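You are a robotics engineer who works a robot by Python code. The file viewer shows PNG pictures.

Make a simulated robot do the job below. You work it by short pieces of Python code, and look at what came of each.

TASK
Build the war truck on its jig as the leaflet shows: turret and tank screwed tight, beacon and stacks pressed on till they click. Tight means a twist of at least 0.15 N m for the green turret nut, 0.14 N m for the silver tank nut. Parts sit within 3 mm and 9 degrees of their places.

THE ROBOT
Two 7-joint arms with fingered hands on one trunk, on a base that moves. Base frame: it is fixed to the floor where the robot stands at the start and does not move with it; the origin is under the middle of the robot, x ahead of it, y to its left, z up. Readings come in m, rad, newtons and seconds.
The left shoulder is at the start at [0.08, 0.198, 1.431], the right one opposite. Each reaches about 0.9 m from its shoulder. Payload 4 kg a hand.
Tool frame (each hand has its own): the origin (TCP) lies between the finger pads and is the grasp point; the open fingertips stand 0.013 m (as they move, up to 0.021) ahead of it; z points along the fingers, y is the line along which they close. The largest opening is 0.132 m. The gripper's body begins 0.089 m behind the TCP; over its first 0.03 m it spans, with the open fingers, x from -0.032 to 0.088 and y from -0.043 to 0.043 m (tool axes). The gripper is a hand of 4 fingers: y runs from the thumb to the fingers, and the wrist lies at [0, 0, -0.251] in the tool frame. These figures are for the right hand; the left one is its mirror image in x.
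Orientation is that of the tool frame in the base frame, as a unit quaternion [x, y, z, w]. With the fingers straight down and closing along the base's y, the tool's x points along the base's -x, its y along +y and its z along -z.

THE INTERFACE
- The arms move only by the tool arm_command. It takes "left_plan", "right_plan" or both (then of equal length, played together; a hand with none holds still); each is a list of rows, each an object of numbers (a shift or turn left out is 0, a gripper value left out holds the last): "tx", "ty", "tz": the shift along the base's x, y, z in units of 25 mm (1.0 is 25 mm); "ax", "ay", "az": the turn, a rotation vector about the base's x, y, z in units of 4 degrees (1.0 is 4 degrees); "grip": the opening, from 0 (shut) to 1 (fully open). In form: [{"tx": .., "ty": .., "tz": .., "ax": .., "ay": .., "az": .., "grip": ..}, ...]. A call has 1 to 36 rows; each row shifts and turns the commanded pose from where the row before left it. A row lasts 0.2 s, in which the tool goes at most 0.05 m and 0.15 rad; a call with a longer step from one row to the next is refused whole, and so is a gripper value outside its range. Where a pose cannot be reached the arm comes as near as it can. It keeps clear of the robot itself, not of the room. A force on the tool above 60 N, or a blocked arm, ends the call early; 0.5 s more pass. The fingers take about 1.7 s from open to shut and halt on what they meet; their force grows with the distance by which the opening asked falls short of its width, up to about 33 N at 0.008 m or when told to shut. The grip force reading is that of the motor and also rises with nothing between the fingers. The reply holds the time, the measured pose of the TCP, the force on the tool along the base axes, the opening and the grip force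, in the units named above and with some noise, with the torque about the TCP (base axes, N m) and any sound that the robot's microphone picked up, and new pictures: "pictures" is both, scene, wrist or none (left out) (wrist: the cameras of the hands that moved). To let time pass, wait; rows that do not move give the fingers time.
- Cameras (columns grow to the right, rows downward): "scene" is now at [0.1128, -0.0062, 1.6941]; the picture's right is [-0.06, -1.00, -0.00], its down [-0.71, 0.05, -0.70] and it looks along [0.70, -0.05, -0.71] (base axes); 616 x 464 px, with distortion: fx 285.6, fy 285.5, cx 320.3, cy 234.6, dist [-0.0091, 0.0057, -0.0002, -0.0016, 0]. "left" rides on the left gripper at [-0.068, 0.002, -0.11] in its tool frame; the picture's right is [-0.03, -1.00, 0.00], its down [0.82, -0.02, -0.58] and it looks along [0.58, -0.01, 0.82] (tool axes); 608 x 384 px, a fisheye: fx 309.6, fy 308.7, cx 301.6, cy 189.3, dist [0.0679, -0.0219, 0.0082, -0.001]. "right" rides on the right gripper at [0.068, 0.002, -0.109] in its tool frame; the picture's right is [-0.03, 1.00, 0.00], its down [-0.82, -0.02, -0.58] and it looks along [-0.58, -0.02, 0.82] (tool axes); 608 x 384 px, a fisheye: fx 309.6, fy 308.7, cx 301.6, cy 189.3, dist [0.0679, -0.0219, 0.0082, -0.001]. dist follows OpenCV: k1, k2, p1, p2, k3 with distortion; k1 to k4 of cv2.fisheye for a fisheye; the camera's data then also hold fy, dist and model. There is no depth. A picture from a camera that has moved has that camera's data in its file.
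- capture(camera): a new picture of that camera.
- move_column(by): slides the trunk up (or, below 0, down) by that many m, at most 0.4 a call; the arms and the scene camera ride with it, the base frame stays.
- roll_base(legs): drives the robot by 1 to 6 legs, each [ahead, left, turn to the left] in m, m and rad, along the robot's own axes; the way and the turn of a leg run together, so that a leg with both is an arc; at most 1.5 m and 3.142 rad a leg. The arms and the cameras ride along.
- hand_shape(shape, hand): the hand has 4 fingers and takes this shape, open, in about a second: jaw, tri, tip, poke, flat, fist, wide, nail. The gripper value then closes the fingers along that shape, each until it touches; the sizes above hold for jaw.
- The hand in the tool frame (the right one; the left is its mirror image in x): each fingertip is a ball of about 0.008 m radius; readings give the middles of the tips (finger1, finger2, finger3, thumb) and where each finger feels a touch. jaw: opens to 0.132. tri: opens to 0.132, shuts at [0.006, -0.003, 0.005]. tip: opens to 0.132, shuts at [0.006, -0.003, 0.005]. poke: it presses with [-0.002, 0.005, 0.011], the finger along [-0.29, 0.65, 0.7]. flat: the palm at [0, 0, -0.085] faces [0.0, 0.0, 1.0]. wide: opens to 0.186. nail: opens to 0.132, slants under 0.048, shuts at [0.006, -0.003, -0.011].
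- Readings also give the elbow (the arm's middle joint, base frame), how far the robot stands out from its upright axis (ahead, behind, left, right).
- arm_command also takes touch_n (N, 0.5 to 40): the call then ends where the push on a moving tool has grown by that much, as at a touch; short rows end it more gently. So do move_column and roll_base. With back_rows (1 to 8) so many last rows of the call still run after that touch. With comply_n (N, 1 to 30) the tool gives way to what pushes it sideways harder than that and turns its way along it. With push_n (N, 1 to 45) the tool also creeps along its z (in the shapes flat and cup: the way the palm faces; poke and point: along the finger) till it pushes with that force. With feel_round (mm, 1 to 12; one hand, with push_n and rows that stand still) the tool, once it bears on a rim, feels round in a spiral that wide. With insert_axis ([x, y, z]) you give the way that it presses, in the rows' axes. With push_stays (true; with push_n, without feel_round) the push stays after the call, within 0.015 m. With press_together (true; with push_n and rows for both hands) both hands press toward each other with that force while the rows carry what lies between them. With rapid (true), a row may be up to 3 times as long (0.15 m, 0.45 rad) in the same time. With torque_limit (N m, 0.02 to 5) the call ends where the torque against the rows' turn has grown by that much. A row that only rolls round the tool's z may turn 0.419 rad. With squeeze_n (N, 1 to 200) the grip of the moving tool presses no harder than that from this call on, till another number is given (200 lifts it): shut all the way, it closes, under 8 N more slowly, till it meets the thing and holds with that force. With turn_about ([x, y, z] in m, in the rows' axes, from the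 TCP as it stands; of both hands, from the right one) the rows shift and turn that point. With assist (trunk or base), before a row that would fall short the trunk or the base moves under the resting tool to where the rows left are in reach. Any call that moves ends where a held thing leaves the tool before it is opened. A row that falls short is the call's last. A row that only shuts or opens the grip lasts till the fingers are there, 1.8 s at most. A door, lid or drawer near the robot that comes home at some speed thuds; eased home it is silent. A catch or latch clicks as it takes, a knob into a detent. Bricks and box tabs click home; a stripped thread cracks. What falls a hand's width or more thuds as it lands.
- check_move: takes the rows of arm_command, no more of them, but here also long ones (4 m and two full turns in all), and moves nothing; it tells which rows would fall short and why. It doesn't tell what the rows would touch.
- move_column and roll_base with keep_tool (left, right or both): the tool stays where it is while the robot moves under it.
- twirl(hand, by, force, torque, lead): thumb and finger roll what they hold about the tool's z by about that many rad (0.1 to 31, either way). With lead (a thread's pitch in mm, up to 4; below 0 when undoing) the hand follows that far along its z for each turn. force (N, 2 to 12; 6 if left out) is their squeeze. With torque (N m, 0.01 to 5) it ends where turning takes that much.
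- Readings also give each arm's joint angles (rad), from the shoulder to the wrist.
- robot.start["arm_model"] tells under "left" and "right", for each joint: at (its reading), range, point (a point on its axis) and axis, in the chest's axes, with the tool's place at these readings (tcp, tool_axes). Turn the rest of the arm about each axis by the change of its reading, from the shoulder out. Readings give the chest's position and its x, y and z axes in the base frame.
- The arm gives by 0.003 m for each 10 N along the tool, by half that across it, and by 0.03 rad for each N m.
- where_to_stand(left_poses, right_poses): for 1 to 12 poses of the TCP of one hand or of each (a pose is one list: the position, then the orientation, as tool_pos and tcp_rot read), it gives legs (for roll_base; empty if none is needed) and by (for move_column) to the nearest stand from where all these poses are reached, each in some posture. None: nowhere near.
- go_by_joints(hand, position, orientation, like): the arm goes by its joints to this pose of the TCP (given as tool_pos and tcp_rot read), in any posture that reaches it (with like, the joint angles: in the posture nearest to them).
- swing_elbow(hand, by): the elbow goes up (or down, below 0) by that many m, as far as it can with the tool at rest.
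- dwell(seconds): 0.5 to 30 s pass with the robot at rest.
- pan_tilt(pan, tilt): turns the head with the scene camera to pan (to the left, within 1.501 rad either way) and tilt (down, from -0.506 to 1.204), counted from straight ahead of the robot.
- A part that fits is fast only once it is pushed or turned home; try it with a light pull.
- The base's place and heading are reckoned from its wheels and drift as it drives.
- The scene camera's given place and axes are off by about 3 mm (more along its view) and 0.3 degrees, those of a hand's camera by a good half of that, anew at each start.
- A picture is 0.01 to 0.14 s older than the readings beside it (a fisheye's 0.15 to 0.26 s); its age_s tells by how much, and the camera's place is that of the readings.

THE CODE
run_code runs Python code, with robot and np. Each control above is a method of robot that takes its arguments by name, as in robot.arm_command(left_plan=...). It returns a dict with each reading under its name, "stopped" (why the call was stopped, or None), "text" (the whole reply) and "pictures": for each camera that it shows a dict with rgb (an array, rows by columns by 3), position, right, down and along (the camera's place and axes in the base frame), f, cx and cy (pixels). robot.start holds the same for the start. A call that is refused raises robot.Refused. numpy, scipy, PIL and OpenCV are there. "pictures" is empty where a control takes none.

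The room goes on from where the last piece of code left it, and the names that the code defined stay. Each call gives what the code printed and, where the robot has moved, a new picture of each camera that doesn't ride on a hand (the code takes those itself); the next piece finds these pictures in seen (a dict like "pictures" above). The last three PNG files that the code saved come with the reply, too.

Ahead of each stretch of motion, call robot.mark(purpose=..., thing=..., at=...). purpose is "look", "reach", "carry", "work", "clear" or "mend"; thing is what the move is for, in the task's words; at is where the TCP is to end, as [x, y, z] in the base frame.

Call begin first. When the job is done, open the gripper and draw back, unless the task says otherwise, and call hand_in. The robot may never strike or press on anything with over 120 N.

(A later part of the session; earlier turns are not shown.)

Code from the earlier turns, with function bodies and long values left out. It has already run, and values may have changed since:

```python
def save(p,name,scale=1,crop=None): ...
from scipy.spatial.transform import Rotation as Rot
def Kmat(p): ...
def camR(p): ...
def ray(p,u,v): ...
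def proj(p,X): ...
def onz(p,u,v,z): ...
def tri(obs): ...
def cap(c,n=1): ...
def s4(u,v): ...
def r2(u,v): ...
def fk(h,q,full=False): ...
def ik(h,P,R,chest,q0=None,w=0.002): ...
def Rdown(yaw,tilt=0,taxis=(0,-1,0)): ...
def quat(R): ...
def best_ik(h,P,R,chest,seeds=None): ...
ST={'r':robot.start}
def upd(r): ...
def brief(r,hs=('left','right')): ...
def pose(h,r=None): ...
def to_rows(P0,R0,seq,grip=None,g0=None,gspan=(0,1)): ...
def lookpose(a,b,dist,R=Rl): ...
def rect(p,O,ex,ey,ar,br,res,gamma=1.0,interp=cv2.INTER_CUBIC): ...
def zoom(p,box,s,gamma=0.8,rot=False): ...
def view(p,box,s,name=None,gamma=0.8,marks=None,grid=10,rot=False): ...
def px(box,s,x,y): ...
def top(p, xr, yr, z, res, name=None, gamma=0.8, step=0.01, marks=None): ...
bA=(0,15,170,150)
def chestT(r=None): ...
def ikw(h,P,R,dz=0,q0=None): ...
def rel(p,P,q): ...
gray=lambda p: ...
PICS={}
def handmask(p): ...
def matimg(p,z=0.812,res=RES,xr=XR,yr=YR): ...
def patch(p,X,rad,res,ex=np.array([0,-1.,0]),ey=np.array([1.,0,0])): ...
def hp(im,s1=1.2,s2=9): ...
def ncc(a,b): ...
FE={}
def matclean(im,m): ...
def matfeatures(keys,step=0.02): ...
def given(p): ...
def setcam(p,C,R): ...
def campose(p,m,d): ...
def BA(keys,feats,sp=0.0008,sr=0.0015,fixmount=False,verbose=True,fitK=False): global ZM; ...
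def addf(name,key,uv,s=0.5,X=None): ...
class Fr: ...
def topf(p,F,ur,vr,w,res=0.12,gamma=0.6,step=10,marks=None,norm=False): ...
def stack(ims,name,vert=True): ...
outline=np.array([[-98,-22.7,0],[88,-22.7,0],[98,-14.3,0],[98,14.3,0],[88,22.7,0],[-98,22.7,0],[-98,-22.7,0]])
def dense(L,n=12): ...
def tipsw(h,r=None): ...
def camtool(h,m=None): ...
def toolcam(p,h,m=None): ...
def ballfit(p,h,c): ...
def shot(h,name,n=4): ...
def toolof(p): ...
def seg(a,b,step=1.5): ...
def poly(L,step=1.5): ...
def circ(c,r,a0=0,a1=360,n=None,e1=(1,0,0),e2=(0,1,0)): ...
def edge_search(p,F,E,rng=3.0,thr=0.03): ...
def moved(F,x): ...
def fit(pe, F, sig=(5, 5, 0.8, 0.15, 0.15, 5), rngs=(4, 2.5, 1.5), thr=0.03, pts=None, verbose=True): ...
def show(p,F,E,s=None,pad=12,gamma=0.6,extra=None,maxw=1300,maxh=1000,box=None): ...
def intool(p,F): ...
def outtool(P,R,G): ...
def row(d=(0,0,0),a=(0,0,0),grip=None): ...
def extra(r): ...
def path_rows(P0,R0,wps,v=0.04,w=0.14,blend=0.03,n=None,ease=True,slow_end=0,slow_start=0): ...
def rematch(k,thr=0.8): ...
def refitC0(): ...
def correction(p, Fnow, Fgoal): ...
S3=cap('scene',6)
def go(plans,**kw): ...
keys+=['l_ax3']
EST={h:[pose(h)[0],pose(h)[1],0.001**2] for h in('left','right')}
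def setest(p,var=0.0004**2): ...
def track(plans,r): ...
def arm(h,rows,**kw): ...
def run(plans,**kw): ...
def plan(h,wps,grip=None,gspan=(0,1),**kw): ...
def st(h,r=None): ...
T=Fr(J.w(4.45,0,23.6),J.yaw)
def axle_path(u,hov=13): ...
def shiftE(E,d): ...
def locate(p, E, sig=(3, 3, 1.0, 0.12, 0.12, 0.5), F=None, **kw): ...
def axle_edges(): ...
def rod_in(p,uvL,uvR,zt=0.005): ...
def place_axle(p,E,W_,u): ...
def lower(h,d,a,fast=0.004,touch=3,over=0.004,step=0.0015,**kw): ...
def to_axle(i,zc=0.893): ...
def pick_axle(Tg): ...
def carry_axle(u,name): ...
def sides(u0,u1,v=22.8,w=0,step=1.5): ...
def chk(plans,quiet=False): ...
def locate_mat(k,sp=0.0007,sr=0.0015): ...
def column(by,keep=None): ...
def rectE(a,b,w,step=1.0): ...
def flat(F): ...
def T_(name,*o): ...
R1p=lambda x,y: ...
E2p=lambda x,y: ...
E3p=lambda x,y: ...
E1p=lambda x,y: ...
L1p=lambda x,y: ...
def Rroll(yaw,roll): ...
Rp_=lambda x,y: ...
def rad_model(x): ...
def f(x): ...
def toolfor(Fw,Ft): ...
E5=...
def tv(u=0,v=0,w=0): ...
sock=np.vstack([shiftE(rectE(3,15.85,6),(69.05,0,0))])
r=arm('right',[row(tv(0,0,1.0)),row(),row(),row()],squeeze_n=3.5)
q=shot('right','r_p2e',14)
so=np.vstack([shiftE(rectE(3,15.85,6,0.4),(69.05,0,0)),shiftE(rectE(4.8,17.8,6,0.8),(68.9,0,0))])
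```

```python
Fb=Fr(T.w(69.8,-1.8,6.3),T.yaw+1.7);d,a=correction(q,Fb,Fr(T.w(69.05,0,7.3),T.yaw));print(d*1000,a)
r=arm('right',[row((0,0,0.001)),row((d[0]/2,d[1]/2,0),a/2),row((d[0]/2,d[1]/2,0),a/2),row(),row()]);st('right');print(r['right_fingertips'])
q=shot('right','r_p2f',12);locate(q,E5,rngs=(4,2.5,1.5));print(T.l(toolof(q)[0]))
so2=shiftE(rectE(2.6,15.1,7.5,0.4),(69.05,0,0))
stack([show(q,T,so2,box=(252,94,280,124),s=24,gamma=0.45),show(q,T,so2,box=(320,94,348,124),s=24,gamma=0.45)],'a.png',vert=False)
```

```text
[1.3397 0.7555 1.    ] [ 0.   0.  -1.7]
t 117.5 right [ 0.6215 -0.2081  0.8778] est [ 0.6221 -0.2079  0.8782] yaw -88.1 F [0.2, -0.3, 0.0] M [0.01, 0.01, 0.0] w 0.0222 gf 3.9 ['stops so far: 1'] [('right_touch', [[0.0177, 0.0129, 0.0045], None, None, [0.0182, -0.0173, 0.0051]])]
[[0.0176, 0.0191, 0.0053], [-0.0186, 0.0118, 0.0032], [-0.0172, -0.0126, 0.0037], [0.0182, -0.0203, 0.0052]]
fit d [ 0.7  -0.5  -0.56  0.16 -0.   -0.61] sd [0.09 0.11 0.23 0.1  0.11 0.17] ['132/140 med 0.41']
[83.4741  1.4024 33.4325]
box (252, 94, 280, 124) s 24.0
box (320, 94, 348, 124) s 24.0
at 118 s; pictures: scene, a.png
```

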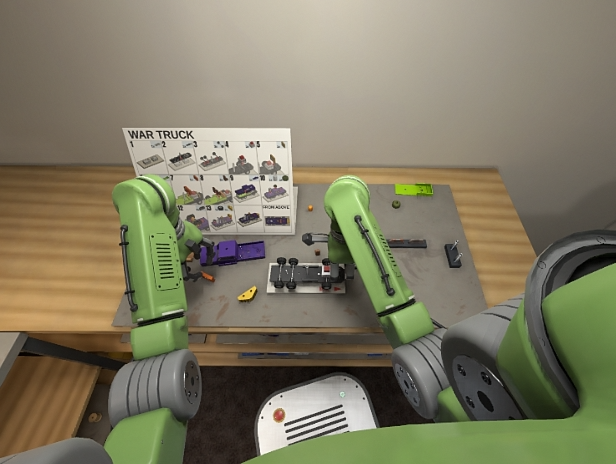

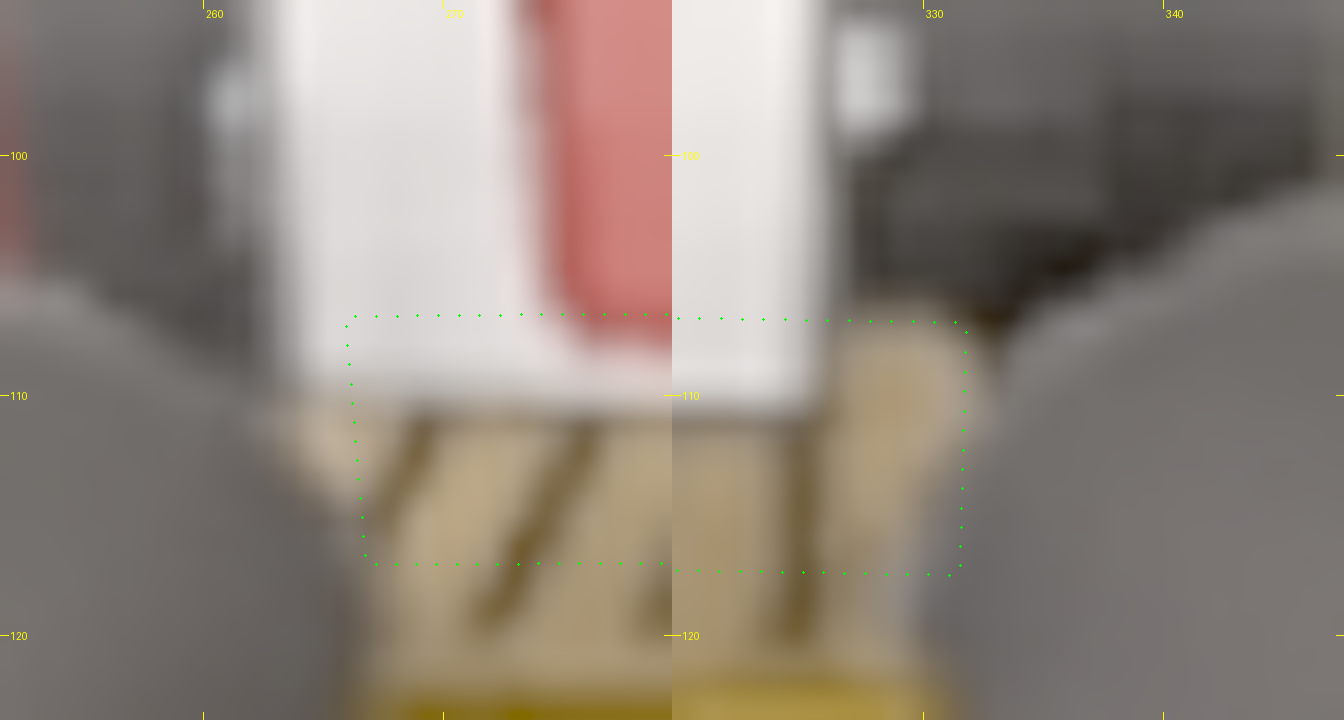

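```python
z0=ST['r']['right_tool_pos'][2]
r=arm('right',[row(tv(0.1,0,-1.0))]*4+[row(tv(0.45,0,-1.0))]*4+[row(tv(0,0,-0.8))]*2+[row()],touch_n=2.5);st('right');print('sank',z0-r['right_tool_pos'][2])
q=shot('right','r_p2g',6);locate(q,E5,rngs=(4,2.5,1.5));print(T.l(toolof(q)[0]))
show(q,T,sock,box=(235,80,365,170),s=10).save('a.png')
```

```text
t 119.5 right [ 0.6213 -0.2091  0.8738] est [ 0.6213 -0.2091  0.8738] yaw -88.1 F [0.3, 0.1, -0.3] M [0.0, -0.02, 0.01] w 0.0222 gf 3.4 ['stops so far: 1', "stopped in row 7 (right hand): the force on the tool changed by as much as was asked; the commanded pose now lies on the row's line, as far along as the tool got"] [('right_touch', [[0.018, 0.0143, 0.0055], None, None, [0.0183, -0.0163, 0.0054]])]
sank 0.0040000000000000036
fit d [ 0.09 -0.05 -0.23  0.01  0.06 -0.15] sd [0.07 0.09 0.2  0.09 0.1  0.11] ['135/140 med 0.23']
[85.045   0.2029 28.2448]
box (235, 80, 365, 170) s 10.0
at 119 s; pictures: scene, a.png
```

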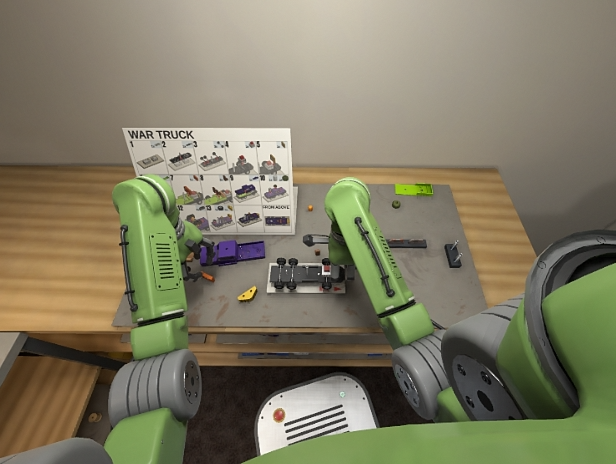

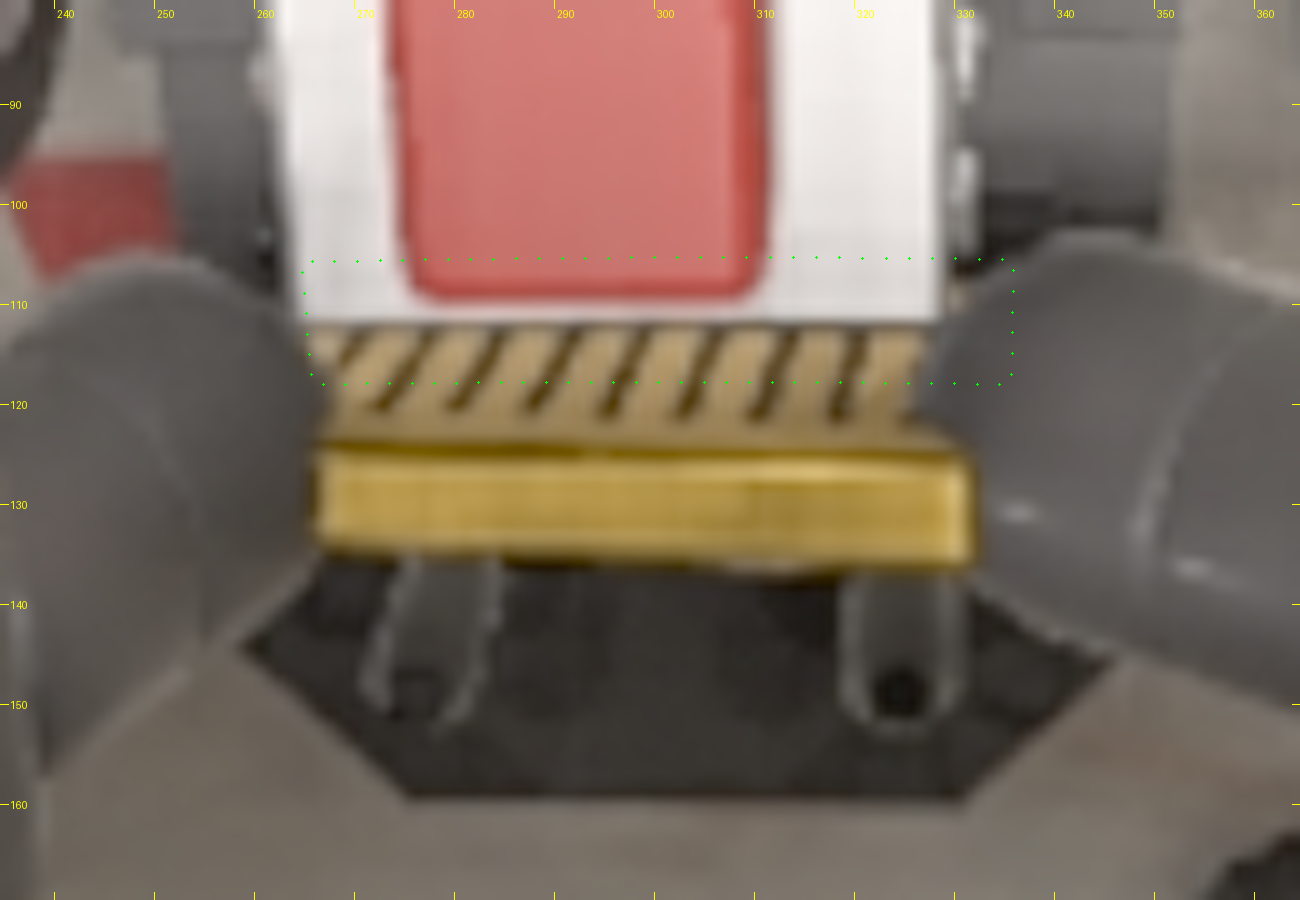

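```python
z0=ST['r']['right_tool_pos'][2]
r=arm('right',[row(tv(0,-0.3,0.5)),row(tv(0,-0.7,0)),row(tv(0,-0.5,0)),row()]+[row(tv(0.1,0,-0.9))]*6+[row()],touch_n=2.5);st('right');print('sank',z0-r['right_tool_pos'][2])
q=shot('right','r_p2h',6);locate(q,E5,rngs=(4,2.5,1.5));print(T.l(toolof(q)[0]))
show(q,T,sock,box=(235,80,365,170),s=10).save('a.png')
```

```text
t 121.8 right [ 0.62   -0.2096  0.8696] est [ 0.6199 -0.2097  0.8693] yaw -88.1 F [0.4, -0.8, 0.5] M [0.02, 0.01, -0.03] w 0.0209 gf 3.7 ['stops so far: 1'] [('right_touch', [[0.018, 0.0156, 0.0053], None, None, [0.0171, -0.0152, 0.0047]])]
sank 0.0041999999999999815
fit d [ 0.06  0.06 -0.31  0.04  0.02 -0.13] sd [0.06 0.09 0.2  0.09 0.1  0.11] ['133/140 med 0.25']
[85.5122 -1.405  24.3813]
box (235, 80, 365, 170) s 10.0
at 122 s; pictures: scene, a.png
```

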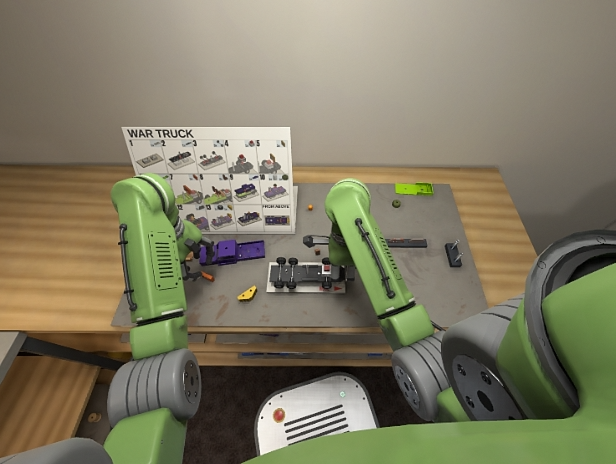

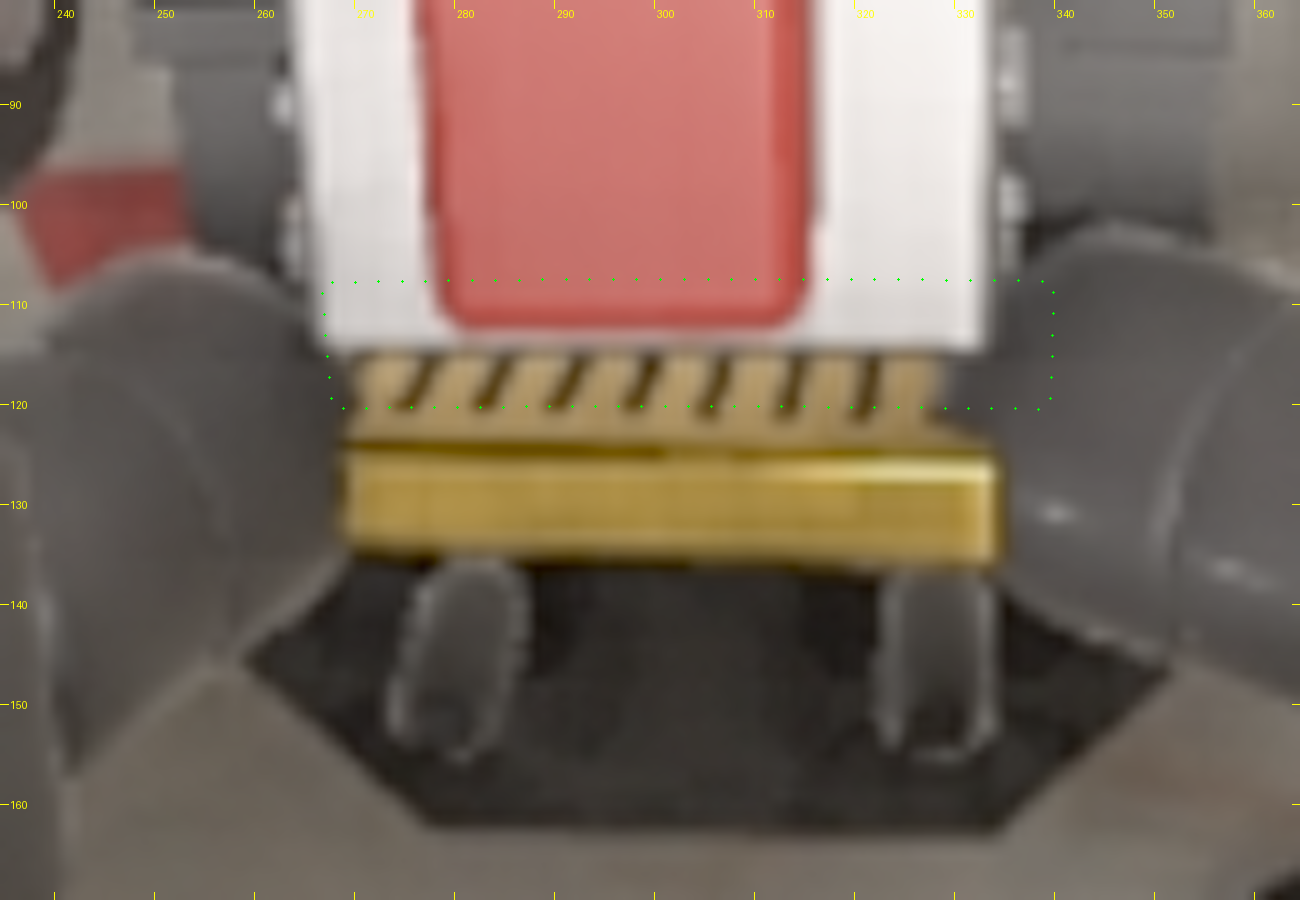

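```python
robot.mark(purpose='clear',thing='radiator',at=(EST['right'][0]+[0,0,0.03]).tolist())
r=arm('right',[row(grip=0.037/0.132),row()]);st('right')
q=shot('right','r_p2i',6);locate(q,E5,rngs=(4,2.5,1.5));print(T.l(toolof(q)[0]))
E_rad=rectE(2.6,15.1,0)
Fq=fit([(q,np.vstack([seg((2.6,-14,0),(2.6,14,0),1),seg((-2.6,-15.1,0),(2.6,-15.1,0),0.5),seg((-2.6,15.1,0),(2.6,15.1,0),0.5)]))],Fr(T.w(69,0,21.5),T.yaw),sig=(1,2,3,0.01,0.01,2));print(T.l(Fq.O))
show(q,Fr(T.w(69,0,21.5),T.yaw),E_rad,box=(235,80,365,170),s=10).save('a.png')
# the deck, from the earlier pictures
top(S3,(0.90,1.0),(-0.54,-0.37),0.816,0.00015,'b.png',step=0.01)
```

```text
t 123.2 right [ 0.6198 -0.2097  0.8693] est [ 0.6199 -0.2097  0.8693] yaw -88.1 F [-0.3, 0.7, -0.4] M [0.0, 0.0, 0.01] w 0.0369 gf 0.1 ['stops so far: 1'] []
fit d [ 0.21 -0.12 -0.05  0.08  0.01 -0.07] sd [0.07 0.1  0.2  0.1  0.1  0.13] ['128/140 med 0.32']
[85.4846 -1.5258 23.8335]
fit d [ 0.89 -0.72 -1.31 -0.   -0.    1.56] sd [0.24 0.07 0.46 0.01 0.01 0.41] ['48/48 med 0.21']
[69.8944 -0.717  20.1869]
box (235, 80, 365, 170) s 10.0
at 123 s; pictures: scene, a.png, b.png
```

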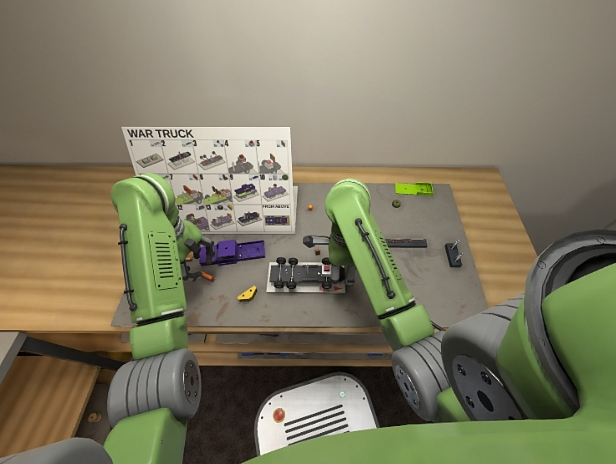

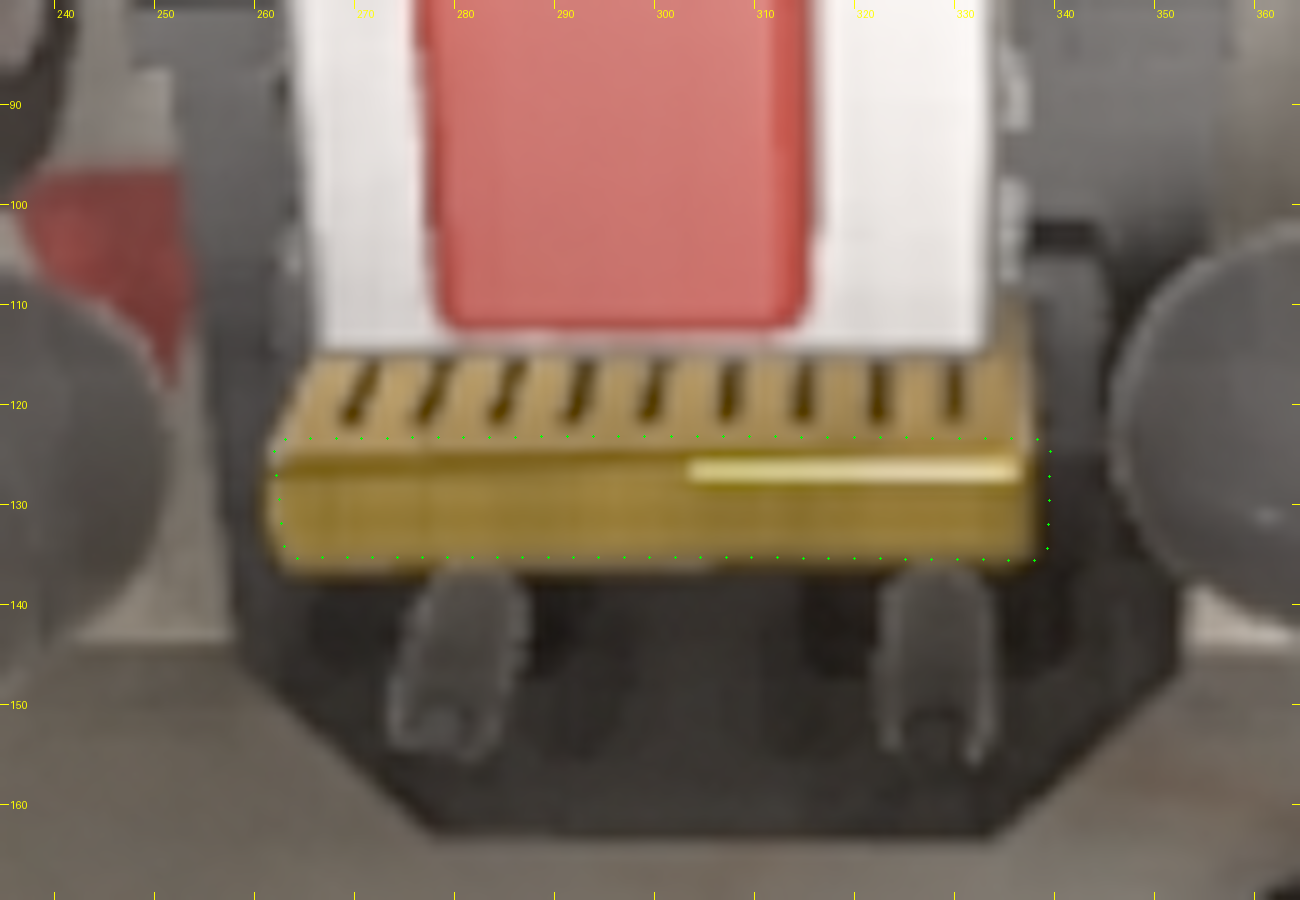

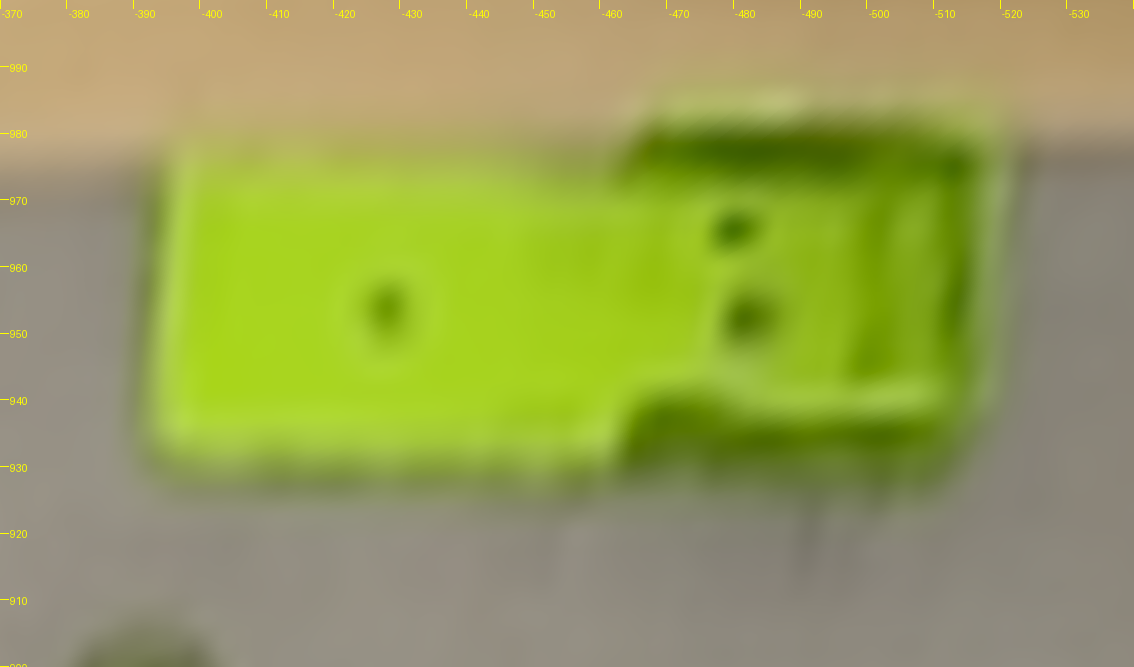

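```python
g_=gray(S3);print([ (v,int(g_[v,415])) for v in range(160,172)])
print('table far edge',onz(S3,415,165.5,0.811))
c,A=chestT();print(c)
for dz in (-0.07,-0.09,-0.11):
    for tilt in (0,2,4):
        qq,e,er=ikw('right',(0.953,-0.489,0.827),Rdown(-91,tilt,(-0.22,-0.97,0)),dz);print(dz,tilt,qq.round(2),round(e,4),round(er,3))
```

```text
[(160, 127), (161, 118), (162, 111), (163, 109), (164, 123), (165, 131), (166, 135), (167, 133), (168, 133), (169, 128), (170, 128), (171, 131)]
table far edge [ 1.0468 -0.4686  0.811 ]
[ 0.2003 -0.1808  1.2876]
-0.07 0 [ 0.55  1.35 -0.21  0.33  0.55 -1.77  0.33] 0.0006 0.004
-0.07 2 [ 0.55  1.11  0.09  0.37  0.59 -1.86  0.37] 0.0 0.0
-0.07 4 [ 0.55  0.98  0.23  0.4   0.6  -1.88  0.38] 0.0 0.0
-0.09 0 [ 0.55  1.24 -0.03  0.35  0.61 -1.89  0.39] 0.0 0.0
-0.09 2 [ 0.55  1.07  0.17  0.38  0.63 -1.94  0.42] 0.0 0.0
-0.09 4 [ 0.55  0.96  0.29  0.41  0.64 -1.95  0.42] 0.0 0.0
-0.11 0 [ 0.55  1.19  0.07  0.36  0.65 -1.99  0.44] 0.0 0.0
-0.11 2 [ 0.55  1.06  0.23  0.39  0.67 -2.01  0.45] 0.0 0.0
-0.11 4 [ 0.55  0.96  0.33  0.42  0.67 -2.02  0.46] 0.0 0.0
at 123 s; pictures: none, as the robot has not moved
```

```python
P=EST['right'][0];Rk=Rdown(-91,2,(-0.22,-0.97,0))
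robot.mark(purpose='reach',thing='deck',at=[0.953,-0.489,0.83])
pr=plan('right',[(P+[0,0,0.035],None),((0.72,-0.27,0.93),Rdown(-89)),((0.915,-0.478,0.96),Rk)],grip=0.062/0.132,gspan=(0.3,1),slow_start=0.015,blend=0.03)
Pl=EST['left'][0];pl=plan('left',[((0.606,0.149,0.868),Rdown(68))],v=0.015)
r=go({'right':pr,'left':pl});st('right');print(r['chest position'])
shot('right','r_k0',4);shot('left','l_d2',5)
r=column(1.203-r['chest position'][2],'left')
p=shot('right','r_k1',5)
view(p,(0,0,608,384),2.2,'a.png',0.8,grid=50)
```

```text
t 126.9 right [ 0.9176 -0.4776  0.9595] est [ 0.917  -0.4777  0.9596] yaw -91.1 F [-0.2, -0.7, 0.5] M [-0.02, 0.01, -0.03] w 0.0617 gf 0.1 ['stops so far: 1'] []
[0.2014, -0.1822, 1.2894]
None [0.2036, -0.1819, 1.2433] [0.6072 0.1466 0.8691] [ 0.9165 -0.4774  0.8954]
at 130 s; pictures: scene, a.png
```

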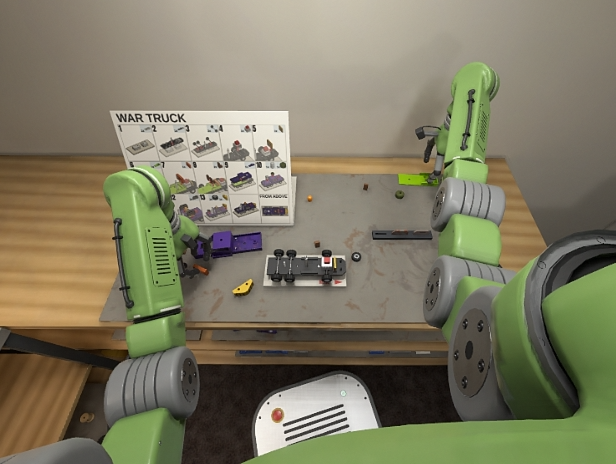

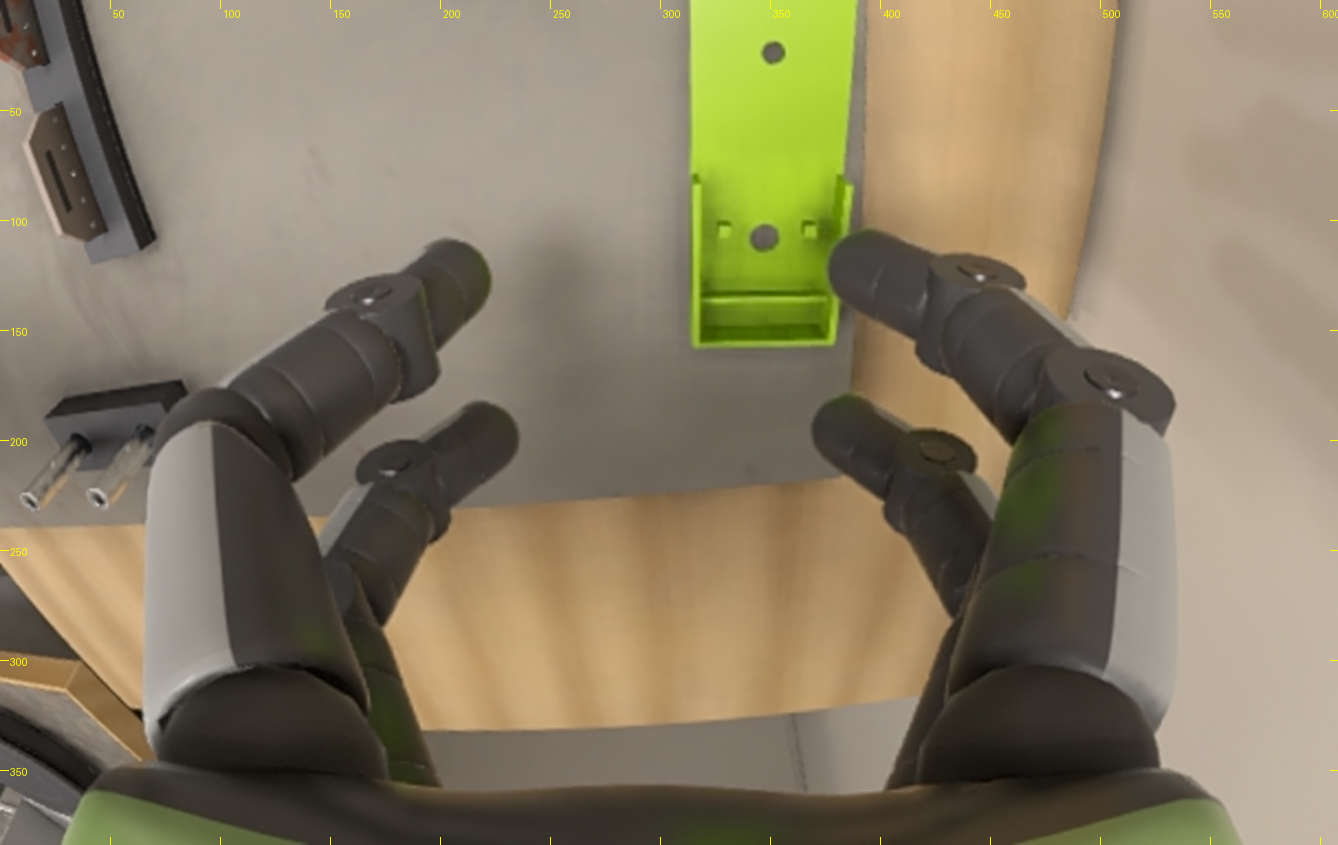

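```python
print(ST['r']['trunk travel left (down, up)'],ST['r']['left_joint angles'],rematch('r_k0'),rematch('r_k1'))
bk1=(302,0,400,170);bk0=(295,0,375,135)
stack([view(PICS['r_k1'],bk1,7,None,1.3),view(PICS['r_k0'],bk0,8.5,None,1.3)],'a.png',vert=False)
```

```text
[-0.653, 0.187] [-0.03, -0.283, 1.314, 0.969, 2.025, 2.667, -1.792] 6 0
at 130 s; pictures: a.png
```

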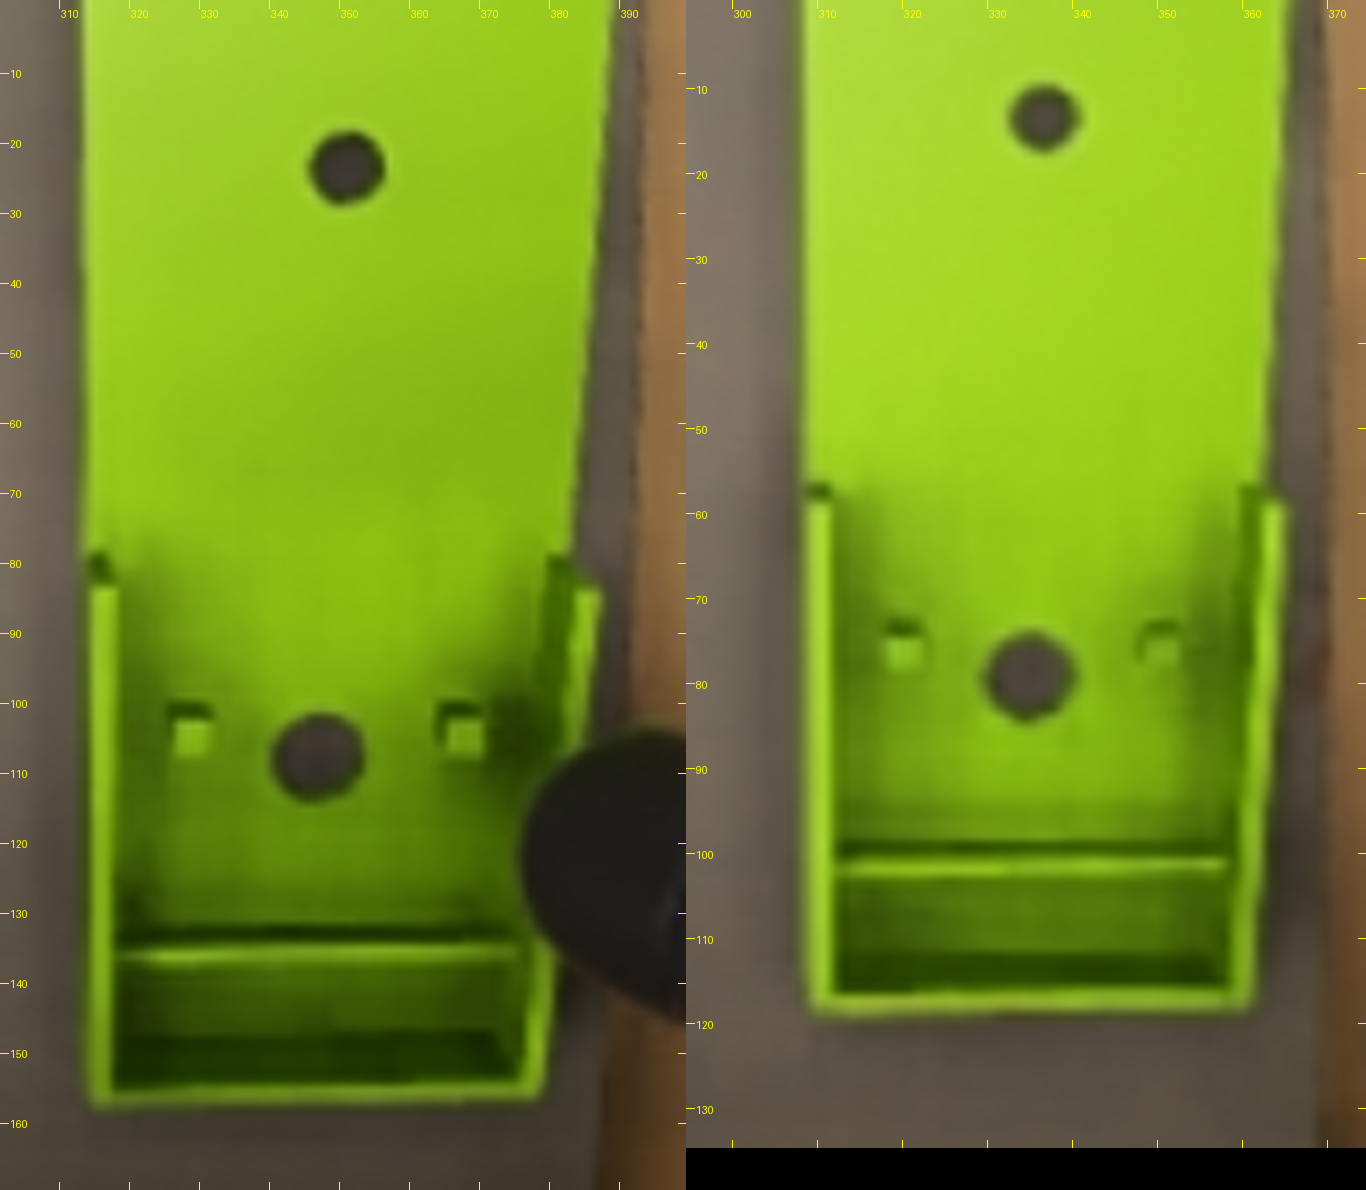

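```python
for n,a,b in [('k_hs',(347,168),(1045,118)),('k_hp',(318,757),(1030,677)),('k_fl',(89,1108),(808,1018)),('k_fr',(543,1099),(1253,1011)),('k_wl',(104,586),(820,502)),('k_wr',(589,590),(1275,502)),('k_pl',(193,738),(905,652)),('k_pr',(466,739),(1164,652)),('k_wlb',(98,553),(818,483)),('k_wrb',(559,554),(1251,485))]:
    addf(n,'r_k1',px(bk1,7,*a));addf(n,'r_k0',px(bk0,8.5,b[0]-686,b[1]))
addf('k_hs','LA',px(bA,8,68,1052));addf('k_hs','R1',(403/2-.25,524/2-.25))
keys+=['r_k0','r_k1']
BA(keys,FE,verbose=False)
d=FE['k_hp']['X']-FE['k_hs']['X'];K0=Fr(FE['k_hp']['X'],np.degrees(np.arctan2(d[1],d[0])));print(K0.O,K0.yaw,PICS['r_k1']['d'])
for n in FE:
    if n[:2]=='k_': print(n,K0.l(FE[n]['X']).round(1))
stack([topf(PICS['r_k1'],K0,(-25,38),(-26,26),w,0.09,gamma=1.3,step=5) for w in(0,10)],'a.png',vert=False)
```

```text
mount L [ 1.2 -0.7 -3.2 -0.  -1.1  1.2] sd [0.6 0.9 0.9 1.3 1.2 1.2] 
mount R [ 0.9  0.3  0.8 -4.8 -2.8  0.6] sd [0.4 0.7 0.9 0.9 1.1 1.1] ZM 0.8128 +- 0.0011
[ 0.9495 -0.4821  0.8153] -91.91953038912398 [ 0.0001  0.0005  0.      0.0003 -0.     -0.0001]
k_hs [-53.9  -0.    0.4]
k_hp [0. 0. 0.]
k_fl [ 32.6 -21.9   8.4]
k_fr [32.  22.8  9.4]
k_wl [-20.4 -21.1  12.9]
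k_wr [-20.6  20.1  13.4]
k_pl [ -4.7 -12.8   7.6]
k_pr [-5.  11.6  8.7]
k_wlb [-19.1 -20.5  -2.3]
k_wrb [-19.5  21.3  -1.2]
at 130 s; pictures: a.png
```

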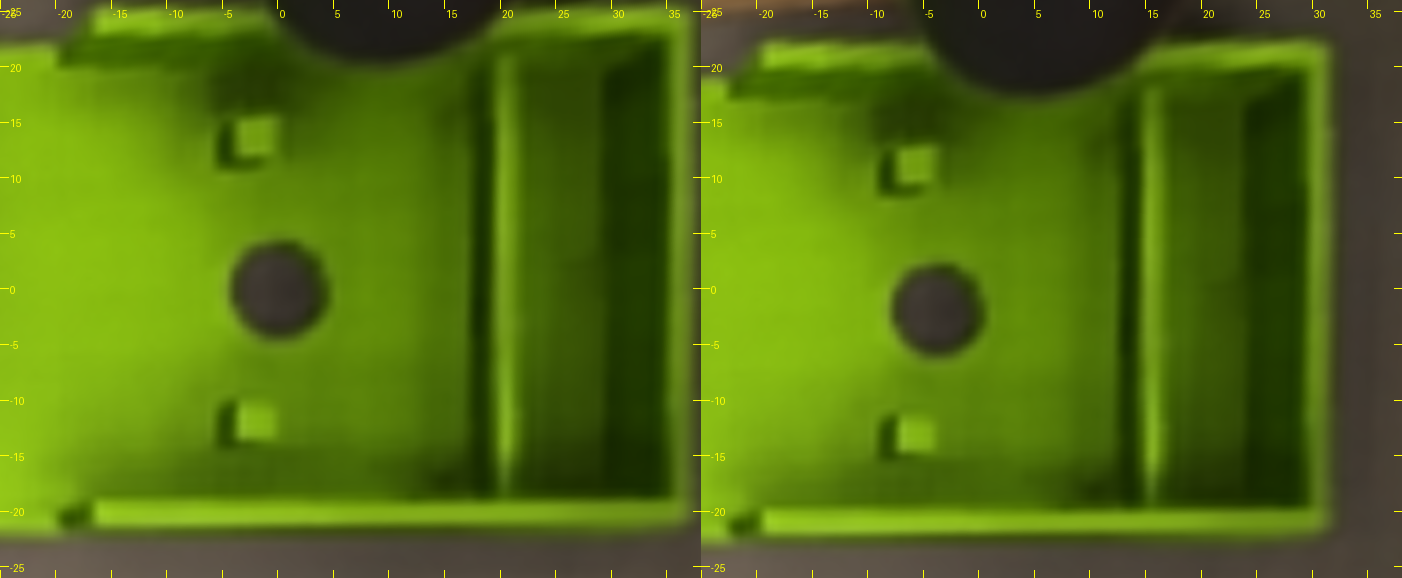

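```python
setest(PICS['r_k1'])
Gk=K0.w(5.5,0,0);Gk[2]=0.8277;Rk=Rdown(K0.yaw,2,(-0.22,-0.97,0))
pr=plan('right',[(Gk+[0,0,0.03],Rk),(Gk+[0,0,0.012],None)],grip=0.058/0.132,v=0.025,blend=0.012)+[row()]
chk({'right':plan('right',[(Gk+[0,0,0.03],Rk),(Gk,None)])})
r=go({'right':pr});st('right');print(r['chest position'],r['right_joint angles'])
p=shot('right','r_k2',4)
E_k=np.vstack([circ((0,0,0),4.5),circ((-54,0,0),3.1),sides(-55,-22,22,0)])
K1=fit([(p,E_k)],K0,sig=(3,3,1,0.1,0.1,2),rngs=(6,3,1.5));print('tool in deck',K1.l(toolof(p)[0]),K1.yaw)
show(p,K1,E_k,box=(200,0,400,230),s=4,gamma=1).save('a.png')
```

```text
t 132.0 right [ 0.9504 -0.4898  0.842 ] est [ 0.9496 -0.4881  0.8402] yaw -91.8 F [-0.5, -0.3, -0.7] M [0.01, 0.03, 0.03] w 0.0573 gf 0.2 ['stops so far: 1'] []
[0.2037, -0.182, 1.2433] [0.553, 1.035, 0.129, 0.428, 0.607, -1.894, 0.403]
fit d [ 1.18  0.36 -0.34 -0.   -0.   -0.12] sd [0.07 0.07 0.19 0.1  0.1  0.1 ] ['103/103 med 0.12']
tool in deck [ 5.5648 -0.1466 27.3476] -92.04281752905345
box (200, 0, 400, 230) s 4.0
at 132 s; pictures: scene, a.png
```

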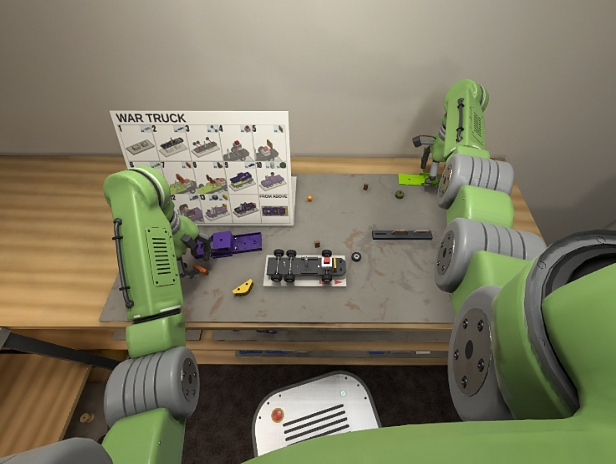

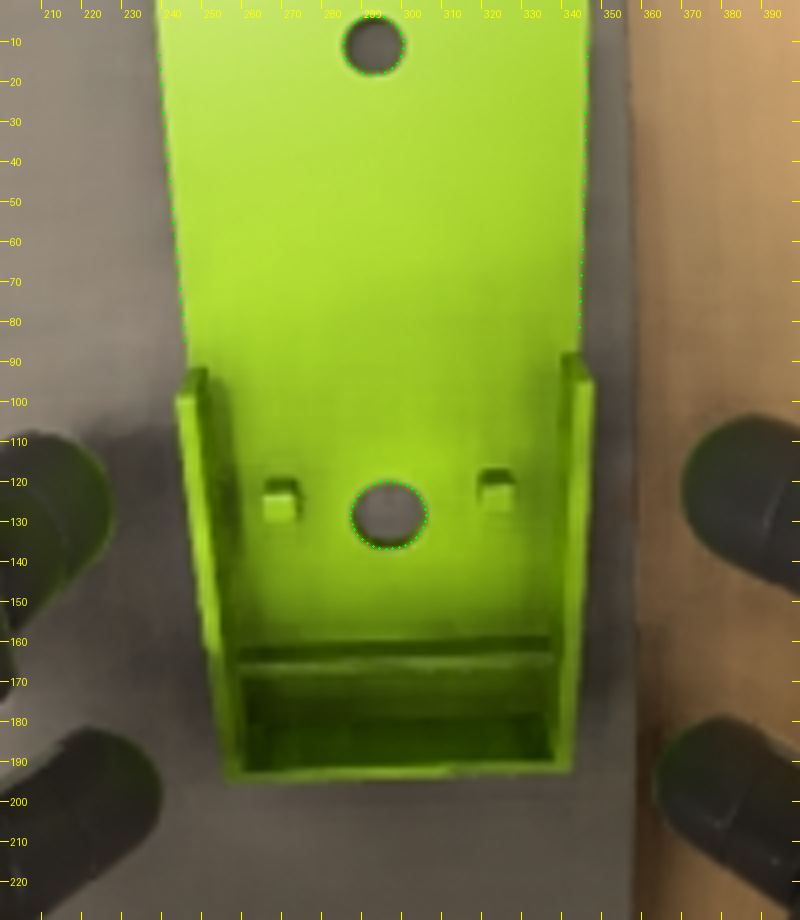

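```python
r=arm('right',[row((0,0,-0.004))]*2+[row((0,0,-0.0025))]*2+[row((0,0,-0.001))]*2+[row()],touch_n=2.5);st('right')
r=arm('right',[row(grip=0.25),row(),row()],squeeze_n=10);st('right');print(r['right_fingertips'])
p=shot('right','r_k3',5)
Kg=fit([(p,E_k)],K1,sig=(3,3,1.5,1.5,1,2),rngs=(6,3,1.5));Kt=intool(p,Kg);print(Kg.O,Kt.O,np.degrees(Rot.from_matrix(Kt.R@np.diag([-1.,1,-1])).as_rotvec()))
show(p,Kg,E_k,box=(200,0,400,230),s=4,gamma=1).save('a.png')
```

```text
t 133.7 right [ 0.9509 -0.4886  0.8269] est [ 0.9509 -0.4886  0.8269] yaw -91.6 F [-0.2, -0.9, -0.8] M [0.0, 0.04, 0.02] w 0.0575 gf 0.1 ['stops so far: 1', "stopped in row 6 (right hand): the force on the tool changed by as much as was asked; the commanded pose now lies on the row's line, as far along as the tool got"] []
t 134.9 right [ 0.9491 -0.4881  0.8271] est [ 0.95   -0.4883  0.827 ] yaw -91.6 F [-0.2, 0.0, 0.2] M [-0.02, 0.02, 0.0] w 0.0412 gf 9.9 ['stops so far: 1'] [('right_touch', [[0.0177, 0.022, 0.0048], [-0.018, 0.0214, 0.004], [-0.0179, -0.0221, 0.0046], [0.0182, -0.0217, 0.0045]])]
[[0.0182, 0.0278, 0.0046], [-0.0183, 0.0271, 0.004], [-0.018, -0.0277, 0.0051], [0.0182, -0.0282, 0.0046]]
fit d [-0.59 -0.45  0.52  0.17 -0.23  0.34] sd [0.07 0.06 0.18 0.8  0.32 0.09] ['103/103 med 0.12']
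[ 0.9494 -0.4827  0.8154] [0.0048 0.0006 0.012 ] [1.4525 0.1814 0.1058]
box (200, 0, 400, 230) s 4.0
at 135 s; pictures: scene, a.png
```

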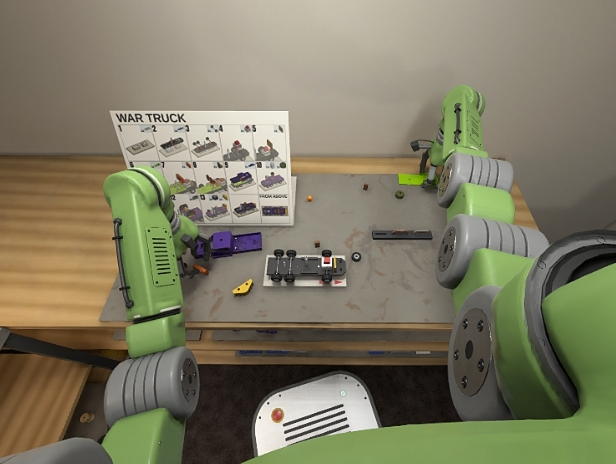

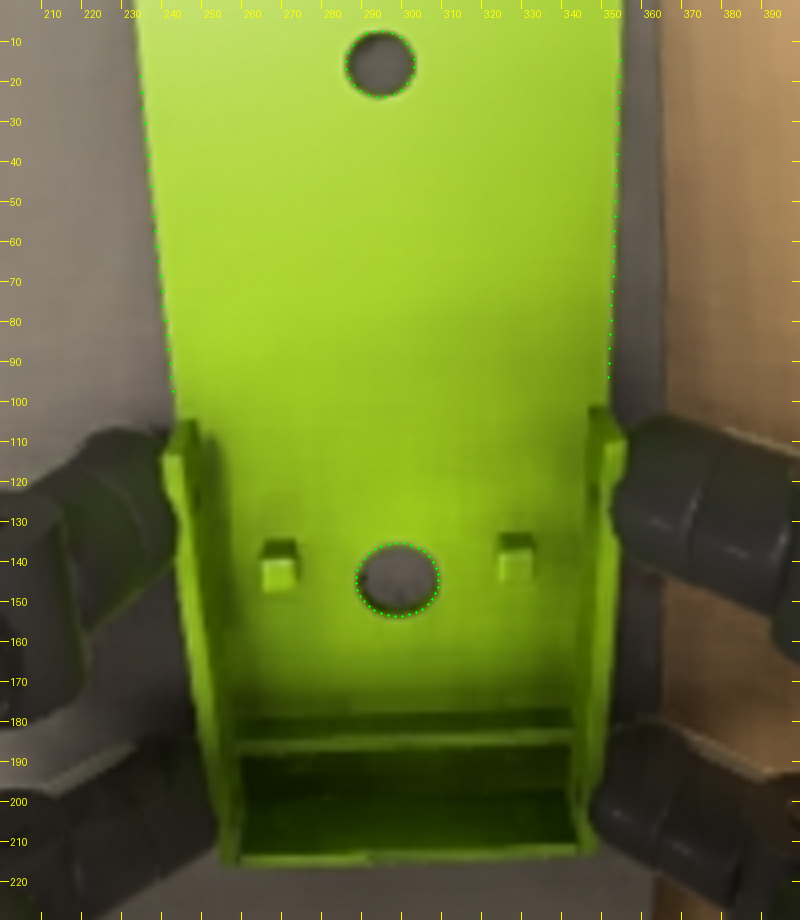

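```python
G,Rg_=toolfor(Fr(T.w(0,0,50+2.5+4),T.yaw),Kt)
robot.mark(purpose='carry',thing='deck',at=(G-[0,0,0.049]).tolist())
r=column(0.10,'left');st('right')
P=EST['right'][0]
pr=plan('right',[((0.80,-0.33,0.93),None),(G+[0.01,-0.01,0.012],Rg_),(G,None)],slow_end=0.02,blend=0.02)+[row()]
r=go({'right':pr});st('right');print(r['chest position'],r['right_joint angles'])
p=shot('right','r_p3',6)
Pt,Rt=toolof(p);Kn=fit([(p,E_k)],outtool(Pt,Rt,Kt),sig=(2,2,1,0.7,1,2),rngs=(4,1.5))
view(p,(190,0,410,280),4.5,'a.png',1,[(T.w(dense(outline)),(255,0,0),1),(T.w([[0,0,50],[-54.1,0,19]]),(255,0,255))])
```

```text
None [0.2025, -0.1816, 1.3131] [0.6073 0.1478 0.8684] [ 0.9499 -0.4877  0.9138]
t 138.9 right [ 0.9499 -0.4877  0.9138] est [ 0.9499 -0.4877  0.9138] yaw -91.6 F [0.2, -0.2, -0.5] M [-0.01, -0.02, -0.01] w 0.0413 gf 9.8 ['right hand out of reach, approached as far as the arm can: row 1', 'stops so far: 1'] [('right_touch', [[0.0178, 0.0225, 0.0056], [-0.0178, 0.0218, 0.0039], [-0.0179, -0.0224, 0.0041], [0.0183, -0.022, 0.0049]])]
t 143.1 right [ 0.6167 -0.1279  0.9138] est [ 0.6166 -0.128   0.9139] yaw -87.9 F [0.8, -0.6, 0.1] M [-0.01, 0.01, 0.01] w 0.0411 gf 10.3 ['stops so far: 1'] [('right_touch', [[0.0185, 0.0217, 0.0049], [-0.0184, 0.0224, 0.004], [-0.0178, -0.0223, 0.0049], [0.0181, -0.0222, 0.0047]])]
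[0.2008, -0.1815, 1.3105] [-0.349, -0.712, 1.621, 0.967, 0.859, -2.358, 1.504]
fit d [-0.26  0.27 -0.03  0.07 -0.07  0.08] sd [0.07 0.07 0.19 0.57 0.34 0.1 ] ['103/103 med 0.15']
at 143 s; pictures: scene, a.png
```

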